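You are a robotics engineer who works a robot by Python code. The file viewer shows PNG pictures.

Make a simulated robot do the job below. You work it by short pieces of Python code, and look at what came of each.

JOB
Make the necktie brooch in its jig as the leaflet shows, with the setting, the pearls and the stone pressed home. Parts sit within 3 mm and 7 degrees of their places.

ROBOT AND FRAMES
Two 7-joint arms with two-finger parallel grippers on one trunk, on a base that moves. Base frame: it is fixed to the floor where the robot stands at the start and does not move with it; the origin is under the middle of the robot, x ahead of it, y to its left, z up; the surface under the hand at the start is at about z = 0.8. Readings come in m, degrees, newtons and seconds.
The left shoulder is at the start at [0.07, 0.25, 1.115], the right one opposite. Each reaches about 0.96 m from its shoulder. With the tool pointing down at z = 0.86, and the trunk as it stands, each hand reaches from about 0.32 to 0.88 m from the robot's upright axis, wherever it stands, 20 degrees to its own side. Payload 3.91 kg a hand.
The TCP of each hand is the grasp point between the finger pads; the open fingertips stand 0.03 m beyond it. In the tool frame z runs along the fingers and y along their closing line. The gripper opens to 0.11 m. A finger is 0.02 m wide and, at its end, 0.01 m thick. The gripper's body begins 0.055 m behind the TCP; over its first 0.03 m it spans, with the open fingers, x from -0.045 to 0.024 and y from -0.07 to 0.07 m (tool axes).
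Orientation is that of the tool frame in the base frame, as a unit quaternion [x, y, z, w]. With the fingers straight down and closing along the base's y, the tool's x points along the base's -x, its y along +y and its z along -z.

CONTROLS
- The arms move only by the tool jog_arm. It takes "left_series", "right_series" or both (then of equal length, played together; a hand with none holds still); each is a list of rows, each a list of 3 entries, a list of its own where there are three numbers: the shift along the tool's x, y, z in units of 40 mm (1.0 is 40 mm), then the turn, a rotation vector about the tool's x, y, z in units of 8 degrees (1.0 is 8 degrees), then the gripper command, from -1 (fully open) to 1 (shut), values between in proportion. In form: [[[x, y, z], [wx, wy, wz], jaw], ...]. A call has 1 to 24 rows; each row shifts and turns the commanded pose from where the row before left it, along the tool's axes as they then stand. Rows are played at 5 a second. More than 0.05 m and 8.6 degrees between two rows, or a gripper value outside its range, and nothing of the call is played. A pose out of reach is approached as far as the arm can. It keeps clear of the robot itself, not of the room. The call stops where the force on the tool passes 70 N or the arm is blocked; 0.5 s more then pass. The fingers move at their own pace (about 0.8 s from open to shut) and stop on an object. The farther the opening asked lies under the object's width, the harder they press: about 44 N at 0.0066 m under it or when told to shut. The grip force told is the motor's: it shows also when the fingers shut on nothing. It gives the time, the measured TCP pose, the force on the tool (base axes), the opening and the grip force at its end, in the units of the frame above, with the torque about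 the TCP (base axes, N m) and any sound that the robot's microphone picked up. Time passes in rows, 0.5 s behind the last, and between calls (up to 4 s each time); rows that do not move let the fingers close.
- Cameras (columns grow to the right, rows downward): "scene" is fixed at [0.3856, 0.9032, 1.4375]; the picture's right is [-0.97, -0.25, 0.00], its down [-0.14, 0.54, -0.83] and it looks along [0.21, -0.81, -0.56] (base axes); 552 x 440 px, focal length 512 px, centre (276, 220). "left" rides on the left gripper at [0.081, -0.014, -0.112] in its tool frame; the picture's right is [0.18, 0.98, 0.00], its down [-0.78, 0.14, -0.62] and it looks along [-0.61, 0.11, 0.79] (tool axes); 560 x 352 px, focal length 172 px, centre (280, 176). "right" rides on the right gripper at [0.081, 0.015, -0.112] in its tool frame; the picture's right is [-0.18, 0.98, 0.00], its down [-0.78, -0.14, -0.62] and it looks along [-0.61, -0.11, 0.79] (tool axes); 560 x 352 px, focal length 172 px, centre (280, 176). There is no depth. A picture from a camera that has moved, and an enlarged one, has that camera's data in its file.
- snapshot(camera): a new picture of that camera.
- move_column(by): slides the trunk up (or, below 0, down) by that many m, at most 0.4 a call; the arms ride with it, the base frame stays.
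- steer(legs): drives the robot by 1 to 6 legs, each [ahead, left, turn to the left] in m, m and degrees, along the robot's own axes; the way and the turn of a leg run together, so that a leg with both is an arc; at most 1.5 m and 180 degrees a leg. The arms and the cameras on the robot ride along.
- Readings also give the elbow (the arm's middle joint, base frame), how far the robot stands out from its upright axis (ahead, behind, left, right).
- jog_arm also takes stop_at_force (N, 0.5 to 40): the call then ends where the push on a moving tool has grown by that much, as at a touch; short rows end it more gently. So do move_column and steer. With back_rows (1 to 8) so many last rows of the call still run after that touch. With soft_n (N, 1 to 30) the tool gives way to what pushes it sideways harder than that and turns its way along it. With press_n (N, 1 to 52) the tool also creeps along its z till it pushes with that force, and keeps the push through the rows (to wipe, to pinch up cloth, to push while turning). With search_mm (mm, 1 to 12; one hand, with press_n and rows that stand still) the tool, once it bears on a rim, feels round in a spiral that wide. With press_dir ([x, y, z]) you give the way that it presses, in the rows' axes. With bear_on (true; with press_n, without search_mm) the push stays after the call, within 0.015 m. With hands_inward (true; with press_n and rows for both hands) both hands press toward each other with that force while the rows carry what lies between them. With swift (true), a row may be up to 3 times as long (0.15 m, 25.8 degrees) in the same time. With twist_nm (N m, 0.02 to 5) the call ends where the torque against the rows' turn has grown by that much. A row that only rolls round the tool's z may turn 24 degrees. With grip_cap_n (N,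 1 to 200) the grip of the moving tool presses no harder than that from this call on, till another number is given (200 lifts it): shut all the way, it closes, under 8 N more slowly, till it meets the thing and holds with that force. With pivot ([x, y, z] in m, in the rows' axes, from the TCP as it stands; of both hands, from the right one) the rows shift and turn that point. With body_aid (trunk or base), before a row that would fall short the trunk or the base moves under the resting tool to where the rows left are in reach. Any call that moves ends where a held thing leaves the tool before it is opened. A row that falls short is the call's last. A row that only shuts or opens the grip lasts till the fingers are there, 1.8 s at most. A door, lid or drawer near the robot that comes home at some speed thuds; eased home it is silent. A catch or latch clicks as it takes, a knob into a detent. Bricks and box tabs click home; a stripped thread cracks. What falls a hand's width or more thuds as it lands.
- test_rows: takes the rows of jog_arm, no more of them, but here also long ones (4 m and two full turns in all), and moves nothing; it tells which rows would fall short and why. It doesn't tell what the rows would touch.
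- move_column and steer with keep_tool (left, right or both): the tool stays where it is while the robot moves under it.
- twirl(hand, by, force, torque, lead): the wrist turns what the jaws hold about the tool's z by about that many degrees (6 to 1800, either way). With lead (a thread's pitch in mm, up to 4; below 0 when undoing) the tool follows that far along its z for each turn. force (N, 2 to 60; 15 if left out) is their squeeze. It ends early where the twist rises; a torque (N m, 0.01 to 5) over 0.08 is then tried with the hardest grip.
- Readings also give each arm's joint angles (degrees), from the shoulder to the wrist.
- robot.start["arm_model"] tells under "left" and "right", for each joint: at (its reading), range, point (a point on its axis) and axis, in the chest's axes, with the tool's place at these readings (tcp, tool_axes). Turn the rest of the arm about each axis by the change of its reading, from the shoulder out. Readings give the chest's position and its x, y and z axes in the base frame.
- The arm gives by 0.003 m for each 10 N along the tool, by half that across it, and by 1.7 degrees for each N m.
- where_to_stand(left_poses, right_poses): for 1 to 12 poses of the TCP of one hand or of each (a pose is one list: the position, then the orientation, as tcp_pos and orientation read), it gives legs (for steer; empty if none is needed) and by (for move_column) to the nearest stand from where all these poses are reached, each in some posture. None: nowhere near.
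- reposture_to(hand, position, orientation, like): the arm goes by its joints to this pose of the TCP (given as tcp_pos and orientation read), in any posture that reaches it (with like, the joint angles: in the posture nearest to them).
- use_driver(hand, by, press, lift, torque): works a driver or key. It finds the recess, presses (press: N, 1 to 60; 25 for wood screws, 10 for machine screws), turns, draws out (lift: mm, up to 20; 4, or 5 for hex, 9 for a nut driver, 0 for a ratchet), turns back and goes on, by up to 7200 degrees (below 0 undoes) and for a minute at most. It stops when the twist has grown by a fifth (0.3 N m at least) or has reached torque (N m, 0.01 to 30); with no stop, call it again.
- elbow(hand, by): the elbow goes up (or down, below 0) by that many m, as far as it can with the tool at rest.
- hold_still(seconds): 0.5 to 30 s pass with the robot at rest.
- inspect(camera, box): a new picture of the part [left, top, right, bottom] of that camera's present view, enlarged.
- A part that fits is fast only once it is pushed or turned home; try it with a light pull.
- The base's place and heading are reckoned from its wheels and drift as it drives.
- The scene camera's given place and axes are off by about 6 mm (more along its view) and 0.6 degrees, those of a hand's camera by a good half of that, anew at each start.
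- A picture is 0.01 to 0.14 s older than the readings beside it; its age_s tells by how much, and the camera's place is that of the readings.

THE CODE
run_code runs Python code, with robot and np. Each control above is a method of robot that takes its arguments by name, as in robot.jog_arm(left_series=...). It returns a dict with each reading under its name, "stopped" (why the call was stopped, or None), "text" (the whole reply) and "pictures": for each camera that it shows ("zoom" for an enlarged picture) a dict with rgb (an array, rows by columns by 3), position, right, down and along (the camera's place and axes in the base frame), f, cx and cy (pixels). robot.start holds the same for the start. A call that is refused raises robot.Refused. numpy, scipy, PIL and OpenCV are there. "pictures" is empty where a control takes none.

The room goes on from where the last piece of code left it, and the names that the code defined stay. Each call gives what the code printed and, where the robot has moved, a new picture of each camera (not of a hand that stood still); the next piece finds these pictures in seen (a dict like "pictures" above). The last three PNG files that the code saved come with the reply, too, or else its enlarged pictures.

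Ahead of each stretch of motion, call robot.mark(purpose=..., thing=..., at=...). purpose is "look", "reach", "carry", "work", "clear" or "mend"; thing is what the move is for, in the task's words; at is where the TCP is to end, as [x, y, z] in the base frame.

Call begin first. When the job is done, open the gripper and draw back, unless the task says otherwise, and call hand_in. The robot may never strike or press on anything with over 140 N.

Request:
begin()

```text
The code runs in /workdir/runs/start0.
time: 0.0
left_tcp_pos: [0.4215, 0.3878, 1.1541]
left_orientation: [0.0, 1.0, 0.0, -0.001]
left_ft_force: [0.9, -0.1, 0.3]
left_ft_torque: [-0.01, 0.01, -0.03]
left_gripper_width: 0.1101
left_grasp_force: 0.1
left_joint angles: [117.8, 73.2, -83.2, 116.8, 113.9, -115.3, 49.6]
left_elbow: [0.1907, 0.6248, 1.1788]
right_tcp_pos: [0.4888, -0.1127, 1.081]
right_orientation: [0.0, 1.0, 0.0, -0.001]
right_ft_force: [0.1, 0.5, -0.5]
right_ft_torque: [-0.02, 0.04, 0.02]
right_gripper_width: 0.1102
right_grasp_force: 0.1
right_joint angles: [92.4, 32.9, -67.7, 112.2, -78.8, 110.9, -98.2]
right_elbow: [0.4147, -0.4549, 1.1376]
trunk travel left (down, up): [-0.55, 0.39]
robot x, y, heading: [-0.002, -0.0001, 0.1]
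stands out: [0.533, 0.29, 0.703, 0.529]
chest position: [0.0032, 0.001, 1.1142]
chest axes: [[1.0, 0.0, -0.0033], [0.0, 1.0, -0.001], [0.0033, 0.001, 1.0]]
at 0 s; pictures: scene, right, left
```

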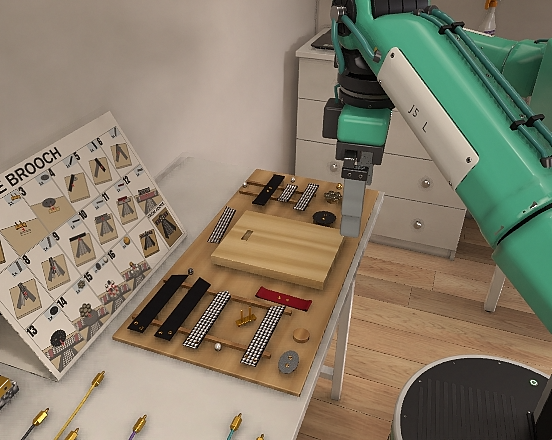

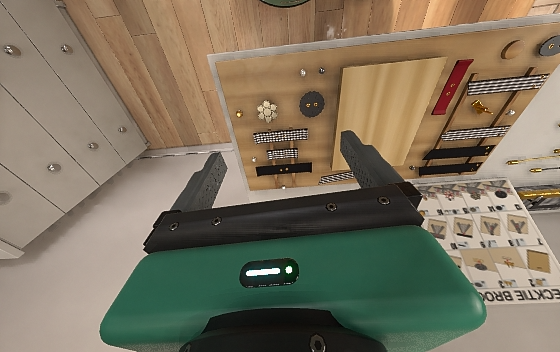

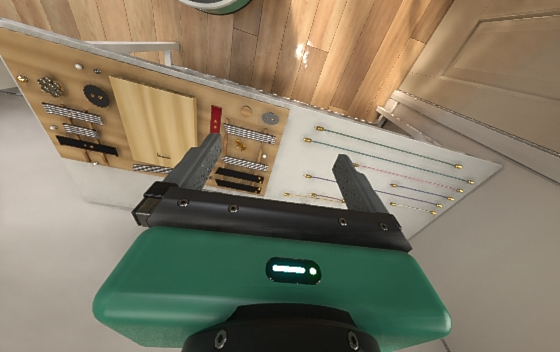

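```python
from PIL import Image
print(robot.start.keys())
for c,p in robot.start['pictures'].items():
    print(c, {k:v for k,v in p.items() if k!='rgb'}, p['rgb'].shape)
r=robot.inspect(camera='scene', box=[0,105,190,385])
print(r['text'])
z=r['pictures']['zoom']; print({k:v for k,v in z.items() if k!='rgb'}, z['rgb'].shape)
r=robot.inspect(camera='scene', box=[100,160,390,400])
```

```text
dict_keys(['stopped', 'text', 'time', 'left_tcp_pos', 'left_orientation', 'left_ft_force', 'left_ft_torque', 'left_gripper_width', 'left_grasp_force', 'left_joint angles', 'left_elbow', 'right_tcp_pos', 'right_orientation', 'right_ft_force', 'right_ft_torque', 'right_gripper_width', 'right_grasp_force', 'right_joint angles', 'right_elbow', 'trunk travel left (down, up)', 'robot x, y, heading', 'stands out', 'chest position', 'chest axes', 'pictures', 'arm_model'])
scene {'position': array([0.3856, 0.9032, 1.4375]), 'right': array([-0.9679, -0.2513,  0.    ]), 'down': array([-0.1395,  0.5374, -0.8317]), 'along': array([ 0.209 , -0.805 , -0.5553]), 'f': 511.7, 'cx': 276.0, 'cy': 220.0, 'age_s': 0.099} (440, 552, 3)
right {'position': array([ 0.4076, -0.0991,  1.1942]), 'right': array([ 0.1789,  0.9839, -0.0017]), 'down': array([ 0.7761, -0.1401,  0.615 ]), 'along': array([ 0.6048, -0.1113, -0.7885]), 'f': 171.5, 'cx': 280.0, 'cy': 176.0, 'age_s': 0.035} (352, 560, 3)
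left {'position': array([0.3404, 0.375 , 1.266 ]), 'right': array([-1.763e-01,  9.843e-01,  7.000e-04]), 'down': array([0.7762, 0.1386, 0.615 ]), 'along': array([ 0.6053,  0.1091, -0.7885]), 'f': 171.5, 'cx': 280.0, 'cy': 176.0, 'age_s': 0.047} (352, 560, 3)
1.57 times; it has an f, cx and cy of its own
{'position': array([0.3856, 0.9032, 1.4375]), 'right': array([-0.9679, -0.2513,  0.    ]), 'down': array([-0.1395,  0.5374, -0.8317]), 'along': array([ 0.209 , -0.805 , -0.5553]), 'f': 804.1, 'cx': 433.7, 'cy': 180.7, 'age_s': 0.099} (440, 552, 3)
at 0 s; pictures: 002_zoom.png, 003_zoom.png
```

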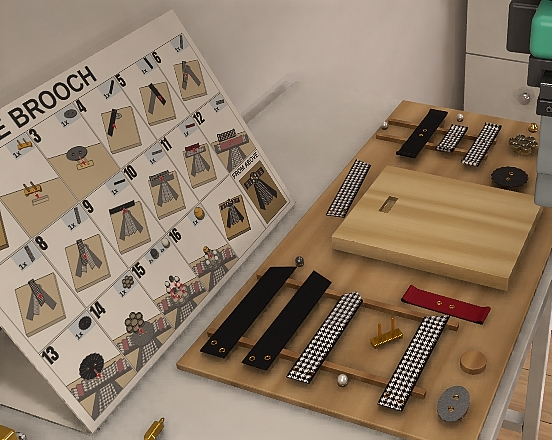

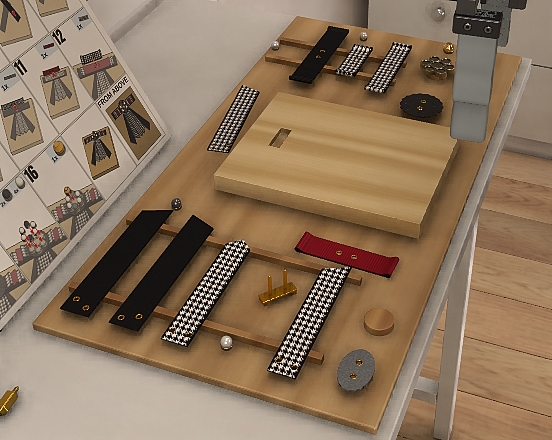

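```python
import cv2, os
def zoom(cam, box):
    r=robot.inspect(camera=cam, box=list(box)); return r['pictures']['zoom']
def save(name, arr, s=1):
    im=Image.fromarray(arr.astype(np.uint8))
    if s!=1: im=im.resize((int(im.width*s),int(im.height*s)), Image.LANCZOS)
    im.save(name)
def mosaic(cam, x0,y0,nx,ny,w,h):
    rows=[]
    for j in range(ny):
        rows.append(np.hstack([zoom(cam,[x0+i*w,y0+j*h,x0+(i+1)*w,y0+(j+1)*h])['rgb'] for i in range(nx)]))
    return np.vstack(rows)
m=mosaic('scene',0,105,2,4,92,73.3333)
print(m.shape)
save('leaf_top.png', m[:880]); save('leaf_bot.png', m[880:])
```

```text
(1760, 1104, 3)
at 0 s; pictures: leaf_top.png, leaf_bot.png
```

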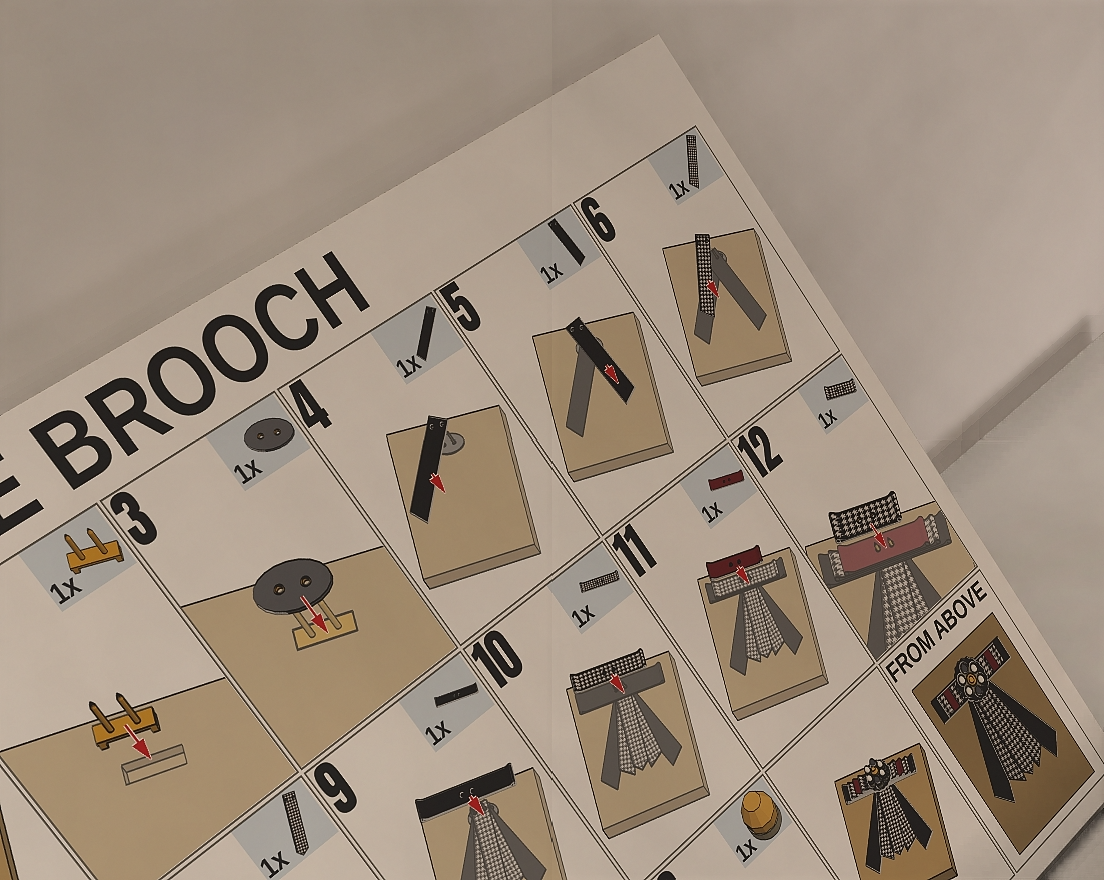

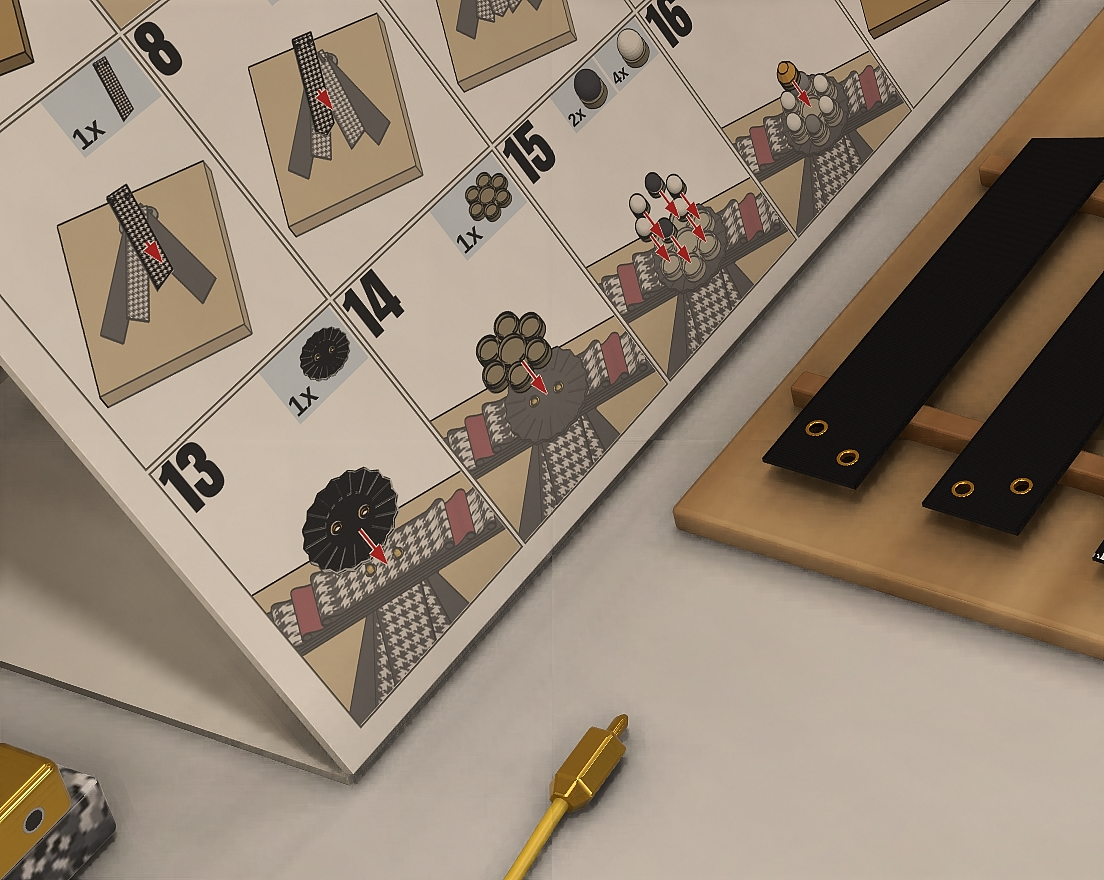

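```python
m=mosaic('scene',108,253,3,2,92,73.3333)
save('near.png', m[:, :1300])
m=mosaic('scene',195,160,2,2,92,73.3333)
save('far.png', m)
m=mosaic('right',400,170,2,3,80,50.2857)
print(m.shape)
save('rleaf.png', m[::-1,::-1])
```

```text
(1056, 1120, 3)
at 0 s; pictures: near.png, far.png, rleaf.png
```

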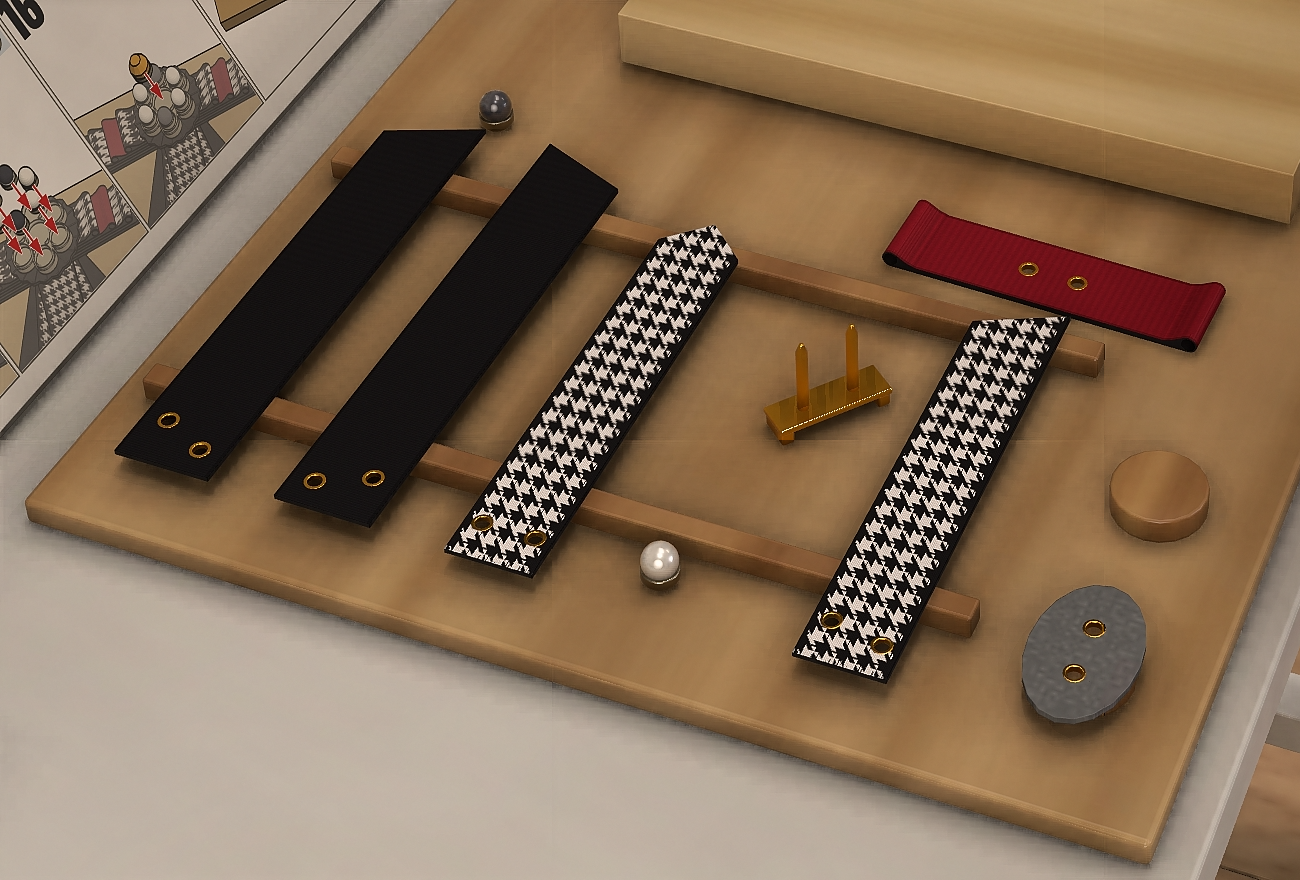

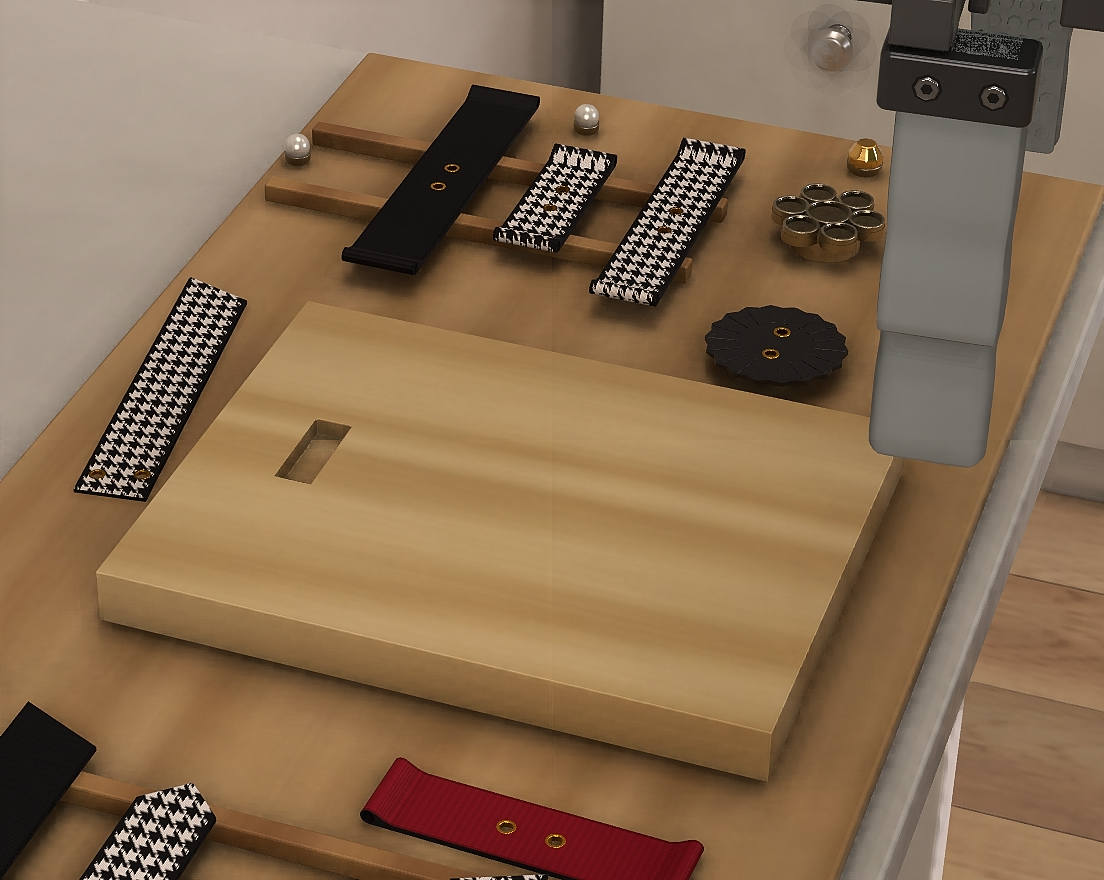

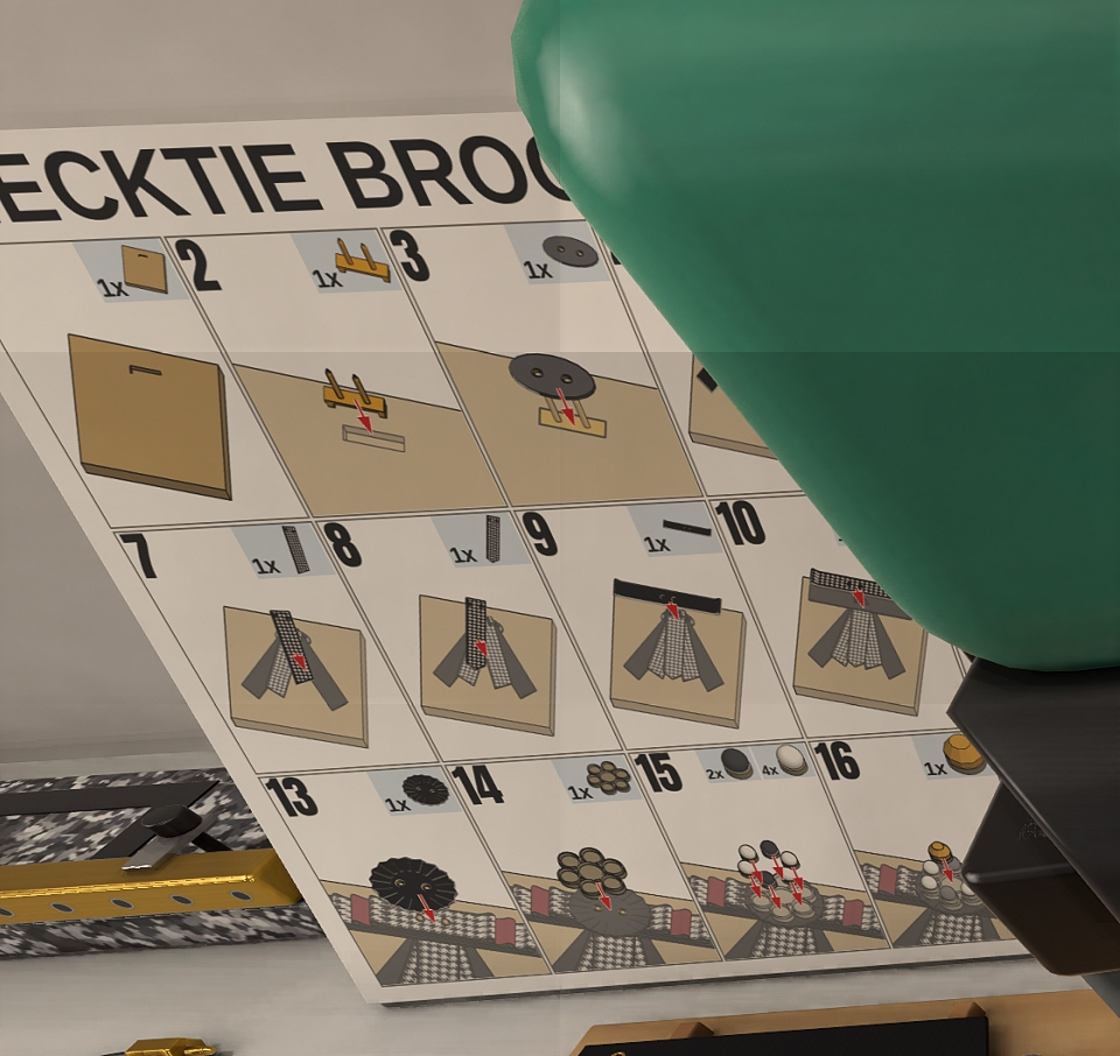

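```python
def zbox(cam, x0,y0,w,h,S=6):
    # mosaic as a virtual camera with scale S
    W,H = (552,440) if cam=='scene' else (560,352)
    tw,th=W/S,H/S
    nx=int(np.ceil(w/tw-1e-6)); ny=int(np.ceil(h/th-1e-6))
    x0=min(x0,W-nx*tw); y0=min(y0,H-ny*th)
    x0=max(x0,0);y0=max(y0,0)
    tiles=[]
    for j in range(ny):
        for i in range(nx):
            tiles.append((i,j,zoom(cam,[x0+i*tw,y0+j*th,x0+(i+1)*tw,y0+(j+1)*th])))
    z0=tiles[0][2]
    f=z0['f']; 
    out=np.zeros((ny*H,nx*W,3),np.uint8)
    for i,j,z in tiles:
        s=f/z['f']
        M=np.array([[s,0,(z0['cx']-0.5)-s*(z['cx']-0.5)],[0,s,(z0['cy']-0.5)-s*(z['cy']-0.5)]])
        w_=cv2.warpAffine(z['rgb'],M,(nx*W,ny*H),flags=cv2.INTER_LINEAR,borderMode=cv2.BORDER_REPLICATE)
        out[j*H:(j+1)*H,i*W:(i+1)*W]=w_[j*H:(j+1)*H,i*W:(i+1)*W]
    c={k:v for k,v in z0.items() if k!='rgb'}; c['rgb']=out
    c['tiles']=[(i,j,z['f'],z['cx'],z['cy']) for i,j,z in tiles]
    return c
R1=zbox('right',205,35,186,170); print(R1['tiles'],R1['rgb'].shape)
save('r1.png',R1['rgb'])
R2=zbox('right',373,20,186,170)
save('r2.png',R2['rgb'])
L1=zbox('left',0,30,280,170)
save('l1.png',L1['rgb'])
```

```text
[(0, 0, 1028.4, 450.0, 845.5), (1, 0, 1028.2, -109.7, 845.4), (0, 1, 1029.3, 450.2, 494.1), (1, 1, 1028.2, -109.7, 493.8), (0, 2, 1028.4, 450.0, 142.1), (1, 2, 1028.2, -109.7, 142.1)] (1056, 1120, 3)
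at 0 s; pictures: r1.png, r2.png, l1.png
```

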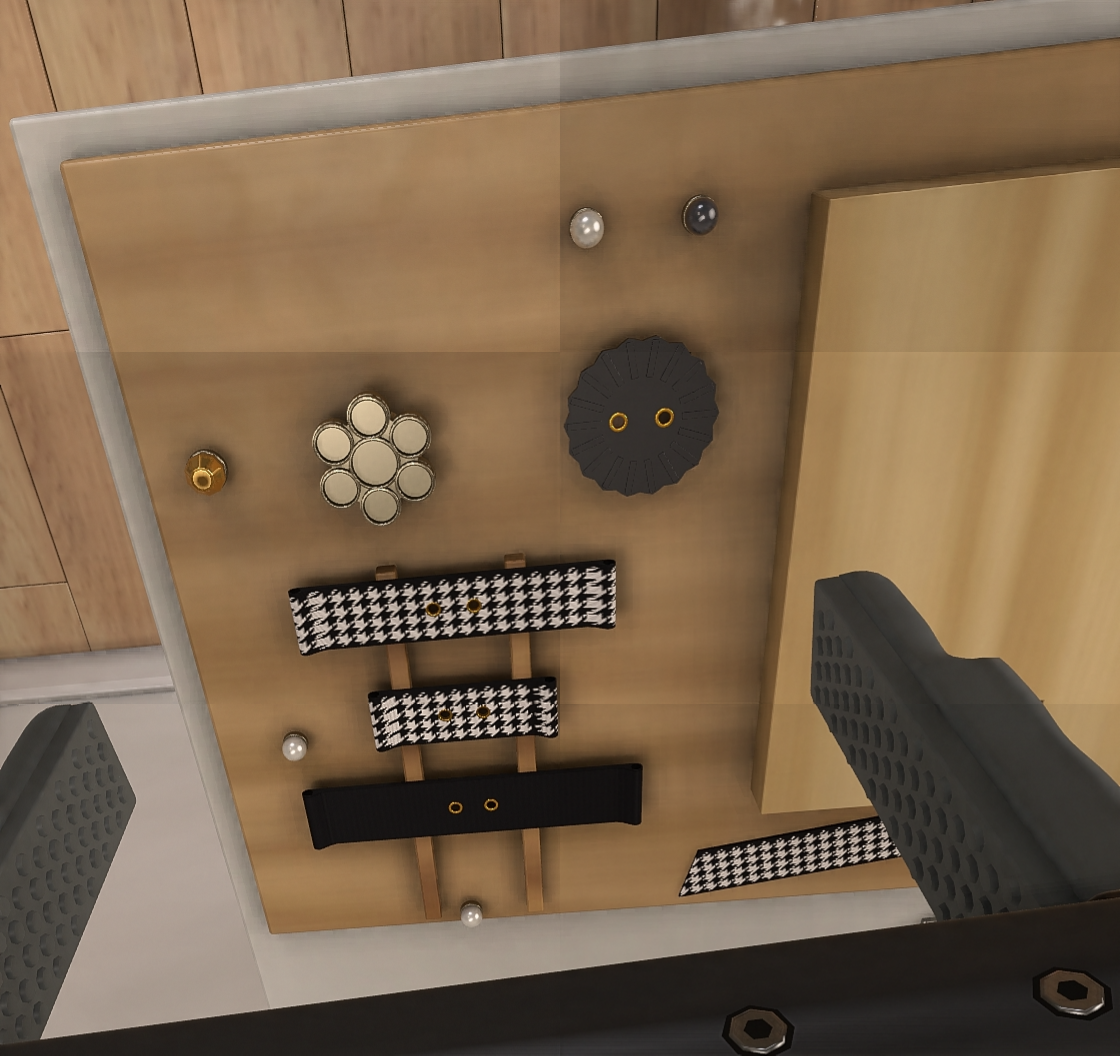

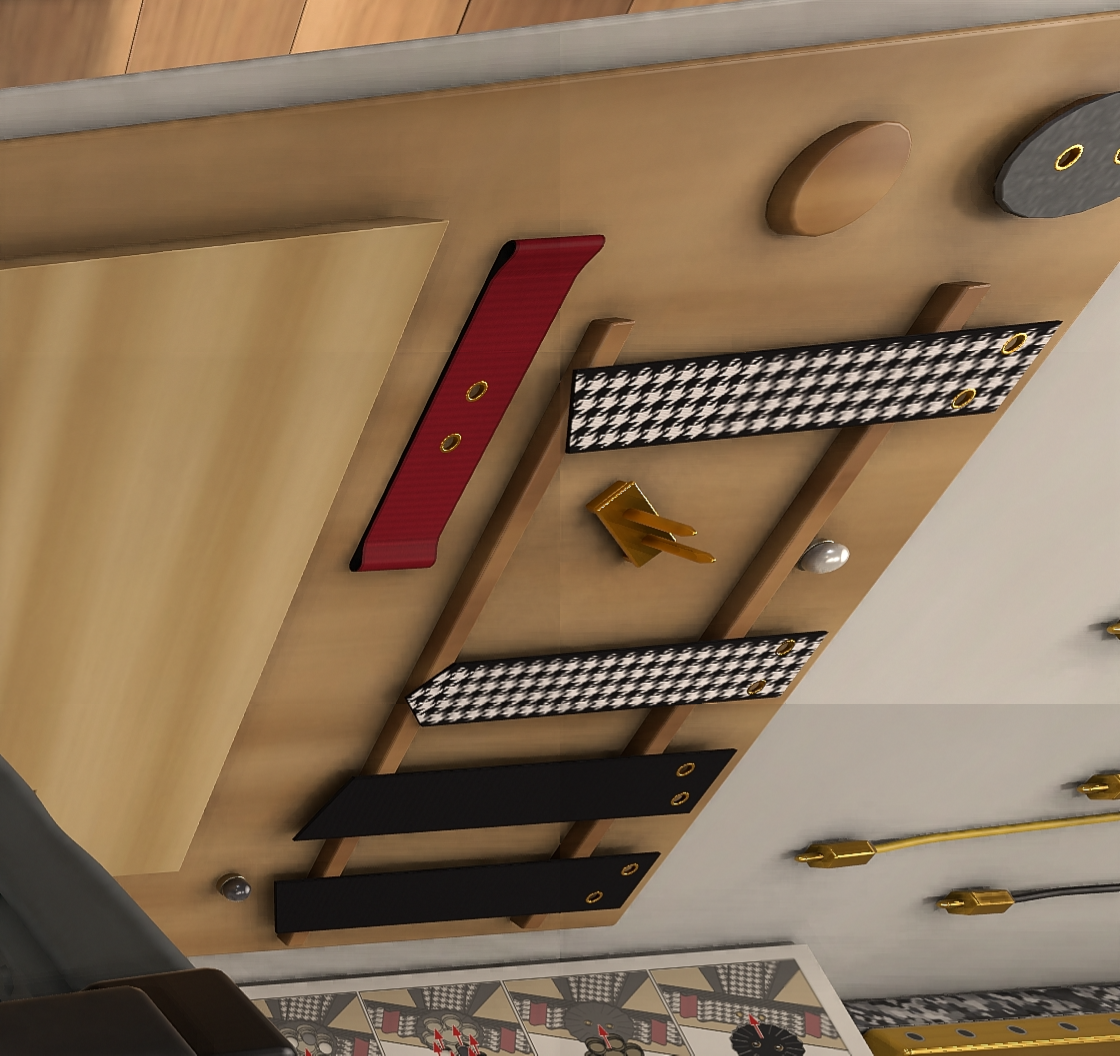

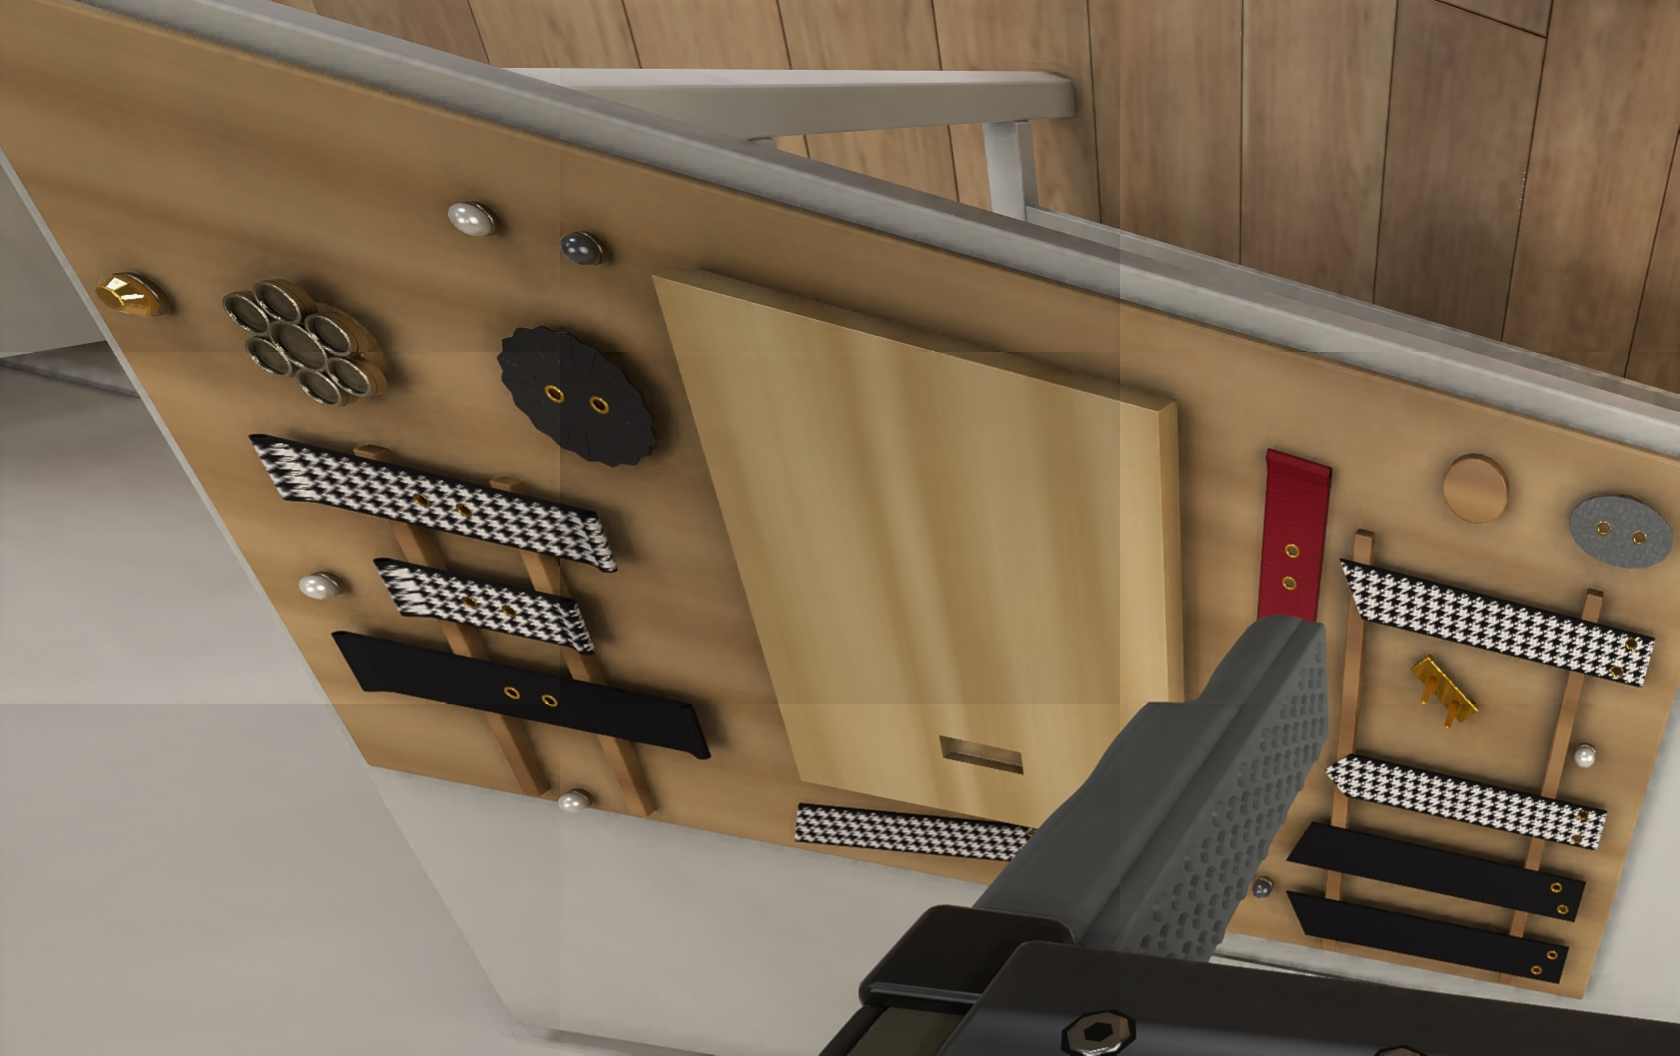

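```python
import pickle
from scipy.spatial.transform import Rotation as Rot
from scipy.optimize import least_squares
S0=zbox('scene',104,150,368,293)
R0=zbox('right',0,0,560,352)
L0=zbox('left',0,0,560,352)
for c in (S0,R0,L0): print(c['rgb'].shape,c['f'],c['cx'],c['cy'])
print(S0['tiles'])
def ray(c,uv):
    d=c['along']+c['right']*(uv[0]-c['cx'])/c['f']+c['down']*(uv[1]-c['cy'])/c['f']
    return d/np.linalg.norm(d)
def proj(c,P):
    d=np.asarray(P)-c['position']
    z=d@c['along']
    return np.stack([c['cx']+c['f']*(d@c['right'])/z, c['cy']+c['f']*(d@c['down'])/z],-1)
def onz(c,uv,z):
    d=ray(c,uv); return c['position']+d*(z-c['position'][2])/d[2]
def tri(obs):
    A=np.zeros((3,3));b=np.zeros(3)
    for c,uv in obs:
        d=ray(c,uv);M=np.eye(3)-np.outer(d,d);A+=M;b+=M@c['position']
    P=np.linalg.solve(A,b)
    return P,[np.round(proj(c,P)-np.array(uv),1) for c,uv in obs]
def conv(a,b,uv):
    return np.array([(uv[0]-a['cx'])/a['f']*b['f']+b['cx'],(uv[1]-a['cy'])/a['f']*b['f']+b['cy']])
np.set_printoptions(precision=4,suppress=True,linewidth=160)
for n,a,b in [('jigNL',(447,221),(1176,402)),('jigNR',None,(653,276)),('red1',(477,390),(1292,550)),('felt1',(1069,157),(1604,528))]:
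    if a: print(n,tri([(R2,a),(L1,b)]))
print(tri([(R1,(618,421)),(L1,(554,394))]))
print(tri([(R1,(830,198)),(L1,(653,276))]))
pickle.dump((S0,R0,L0),open('start.pkl','wb'))
save('s0.png',S0['rgb'][:1500,:1750])
print(robot.start['arm_model'])
```

```text
(1760, 2208, 3) 3070.1 1032.0 439.9
(2112, 3360, 3) 1028.4 1679.0 1055.4
(2112, 3360, 3) 1028.4 1679.0 1055.4
[(0, 0, 3070.1, 1032.0, 439.9), (1, 0, 3070.1, 480.0, 439.9), (2, 0, 3070.1, -72.0, 439.9), (3, 0, 3070.1, -624.0, 439.9), (0, 1, 3070.1, 1032.0, 0.1), (1, 1, 3070.1, 480.0, 0.1), (2, 1, 3070.1, -72.0, 0.1), (3, 1, 3070.1, -624.0, 0.1), (0, 2, 3067.3, 1031.3, -439.4), (1, 2, 3067.3, 479.8, -439.4), (2, 2, 3067.3, -71.7, -439.4), (3, 2, 3067.3, -623.2, -439.4), (0, 3, 3070.1, 1032.0, -880.0), (1, 3, 3070.1, 480.0, -880.0), (2, 3, 3070.1, -72.0, -880.0), (3, 3, 3070.1, -624.0, -880.0)]
jigNL (array([0.4809, 0.1929, 0.8185]), [array([ 0.5, -3.7]), array([0.4, 2.5])])
red1 (array([0.5384, 0.2324, 0.8062]), [array([0.2, 3.3]), array([ 0.1, -2.4])])
felt1 (array([0.5   , 0.3705, 0.8143]), [array([-0.8,  6.1]), array([ 0.3, -3.8])])
(array([ 0.523 , -0.0598,  0.8123]), [array([0.4, 1.3]), array([-0.3, -1.3])])
(array([0.4659, 0.0081, 0.8244]), [array([0.5, 3.4]), array([-1., -3.])])
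{'left': {'at': [117.85, 73.19, -83.23, 116.82, 113.91, -115.28, 49.55], 'range': [[-66.0, 170.0], [-23.0, 147.0], [-147.0, 147.0], [2.0, 144.0], [-164.0, 164.0], [-115.0, 115.0], [-172.0, 172.0]], 'point': [[0.0663, 0.1733, 0.0007], [0.0663, 0.2489, 0.0008], [0.0969, 0.3638, 0.0172], [0.1841, 0.626, 0.0666], [0.2648, 0.559, 0.1248], [0.4118, 0.3857, 0.2329], [0.4121, 0.3858, 0.1779]], 'axis': [[0.0, -1.0, -0.001], [-0.4701, -0.0009, 0.8826], [-0.2553, -0.9571, -0.1369], [0.5664, -0.0333, -0.8235], [-0.5841, 0.6887, -0.4296], [-0.761, -0.6487, -0.0051], [-0.0057, -0.0011, 1.0]], 'slides': [False, False, False, False, False, False, False], 'tcp': [0.4129, 0.3859, 0.0429], 'tool_axes': [[-1.0, 0.0001, -0.0057], [0.0001, 1.0, 0.0011], [0.0057, 0.0011, -1.0]]}, 'right': {'at': [92.37, 32.93, -67.69, 112.22, -78.82, 110.92, -98.24], 'range': [[-66.0, 170.0], [-23.0, 147.0], [-147.0, 147.0], [2.0, 144.0], [-164.0, 164.0], [-115.0, 115.0], [-172.0, 172.0]], 'point': [[0.0663, -0.1755, 0.0004], [0.0663, -0.2511, 0.0003], [0.1669, -0.3163, 0.0047], [0.4114, -0.453, 0.0231], [0.4462, -0.3478, 0.0693], [0.4795, -0.1153, 0.1595], [0.4798, -0.1153, 0.1045]], 'axis': [[0.0, -1.0, -0.001], [0.0446, 0.001, -0.999], [0.8385, -0.5437, 0.0369], [-0.2475, -0.3195, 0.9147], [0.1323, 0.9241, 0.3586], [-0.9896, 0.1438, -0.0056], [0.0058, 0.0007, -1.0]], 'slides': [False, False, False, False, False, False, False], 'tcp': [0.4806, -0.1152, -0.0305], 'tool_axes': [[-1.0, 0.0006, -0.0058], [0.0005, 1.0, 0.0007], [0.0058, 0.0007, -1.0]]}}
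at 0 s; pictures: s0.png
```

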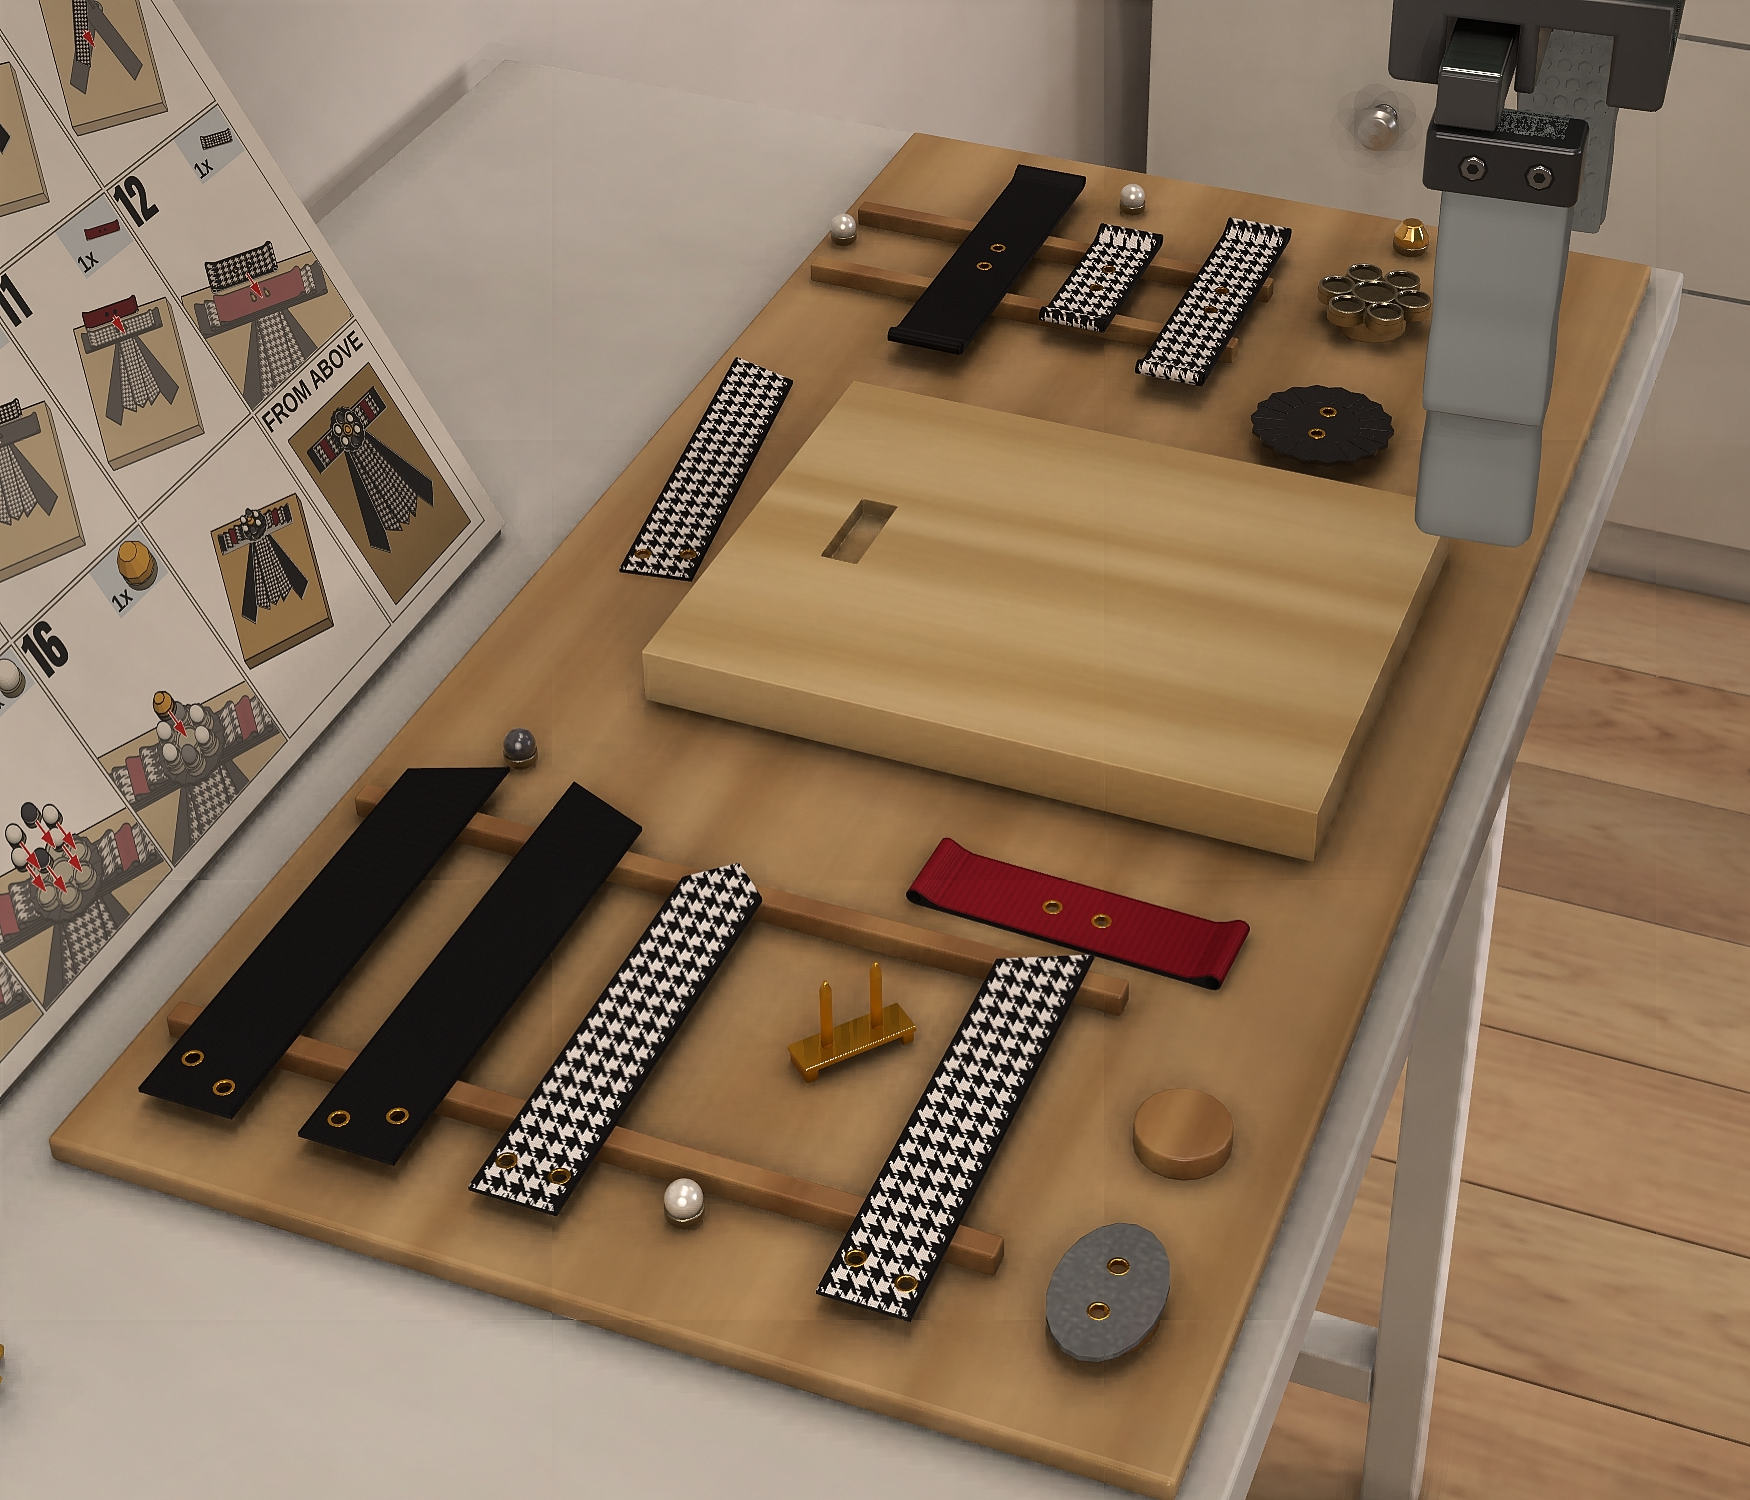

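```python
from PIL import ImageDraw
from scipy import ndimage as ndi
def ortho(c,x0,x1,y0,y1,z,res=0.0001):
    # top view: up = +x, left = +y
    xs=np.arange(x1,x0,-res); ys=np.arange(y1,y0,-res)
    X,Y=np.meshgrid(xs,ys,indexing='ij')
    uv=proj(c,np.stack([X,Y,np.full_like(X,z)],-1))
    return cv2.remap(c['rgb'],(uv[...,0]-0.5).astype(np.float32),(uv[...,1]-0.5).astype(np.float32),cv2.INTER_CUBIC)
def gold(im):
    im=im.astype(float); return np.clip((im[...,0]+im[...,1])/2-1.25*im[...,2],0,None)
def ringfit(c,uv,z=None,P=None,rr=0.0028,srch=0.0012,n=None):
    if P is None: P=onz(c,uv,z)
    res=0.0001; h=0.005+srch
    k=int(round(h/res)); g=np.arange(-k,k+1)*res
    X,Y=np.meshgrid(g,g,indexing='ij')
    e1=np.array([1.,0,0]);e2=np.array([0,1.,0])
    uvs=proj(c,P+X[...,None]*e1+Y[...,None]*e2)
    im=cv2.remap(c['rgb'],(uvs[...,0]-0.5).astype(np.float32),(uvs[...,1]-0.5).astype(np.float32),cv2.INTER_CUBIC)
    G=np.minimum(gold(im),45).astype(np.float32)
    kk=45; gg=np.arange(-kk,kk+1)*res; r=np.hypot(*np.meshgrid(gg,gg))
    pos=np.exp(-0.5*((r-rr)/0.0003)**2); neg=np.exp(-0.5*((r-rr-0.0011)/0.0003)**2)
    T=(pos/pos.sum()-neg/neg.sum()).astype(np.float32)
    C=cv2.filter2D(G,-1,T)
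    C[np.hypot(X,Y)>srch]=-1e9
    i,j=np.unravel_index(np.argmax(C),C.shape)
    Q=P+g[i]*e1+g[j]*e2
    return proj(c,Q),C[i,j]
def sheet(items,name,half=24,s=4,cols=10):
    n=len(items); rows=(n+cols-1)//cols; w=2*half*s
    out=Image.new('RGB',(cols*w,rows*w))
    for k,(c,uv,lab) in enumerate(items):
        M=np.array([[1/s,0,uv[0]-half+0.5/s-0.5],[0,1/s,uv[1]-half+0.5/s-0.5]])
        im=Image.fromarray(cv2.warpAffine(c['rgb'],M,(w,w),flags=cv2.INTER_CUBIC|cv2.WARP_INVERSE_MAP))
        d=ImageDraw.Draw(im); m=w//2
        d.line([m-5,m,m+5,m],fill=(0,255,255)); d.line([m,m-5,m,m+5],fill=(0,255,255)); d.text((2,2),lab,fill=(0,255,0))
        out.paste(im,((k%cols)*w,(k//cols)*w))
    out.save(name)
r1=lambda u,v:conv(R1,R0,(u,v)); r2=lambda u,v:conv(R2,R0,(u,v)); l1=lambda u,v:conv(L1,L0,(u,v))
E={'bA1':((192,1058),r2(594,897),l1(1536,970)),'bA2':((224,1087),r2(629,869),l1(1552,955)),
'bB1':((338,1118),r2(680,798),l1(1562,909)),'bB2':((397,1115),r2(685,769),l1(1556,887)),
'hC1':((506,1160),r2(756,687),l1(1577,838)),'hC2':((560,1176),r2(785,648),l1(1583,815)),
'hD1':((855,1258),r2(963,398),l1(1617,671)),'hD2':((905,1283),r2(1014,343),l1(1631,644)),
'f1':((1118,1266),r2(1069,157),l1(1604,528)),'f2':((1098,1311),None,l1(1639,537)),
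'red1':((1052,907),r2(451,442),l1(1289,583)),'red2':((1102,921),r2(477,390),l1(1292,550)),
'bb1':((997,247),r1(455,807),l1(512,692)),'bb2':((984,266),r1(491,804),l1(549,700)),
'sb1':((1109,269),r1(445,715),l1(470,601)),'sb2':((1096,287),r1(483,712),l1(508,610)),
'lb1':((1221,291),r1(433,609),l1(421,499)),'lb2':((1209,310),r1(474,605),l1(463,509)),
'ro1':((1328,412),r1(618,421),l1(554,394)),'ro2':((1316,433),r1(665,417),l1(599,404)),
'hE1':((643,553),None,None),'hE2':((688,554),None,None)}
items=[];OBS={}
for n,o in E.items():
    OBS[n]=[]
    for c,cn,uv in zip((S0,R0,L0),'SRL',o):
        if uv is None: continue
        u,sc=ringfit(c,np.array(uv)+0.5,0.812)
        OBS[n].append((cn,u)); items.append((c,u,f'{n}{cn} {sc:.0f}'))
sheet(items,'sheet.png',half=18,s=4,cols=9)
```

```text
at 0 s; pictures: sheet.png
```

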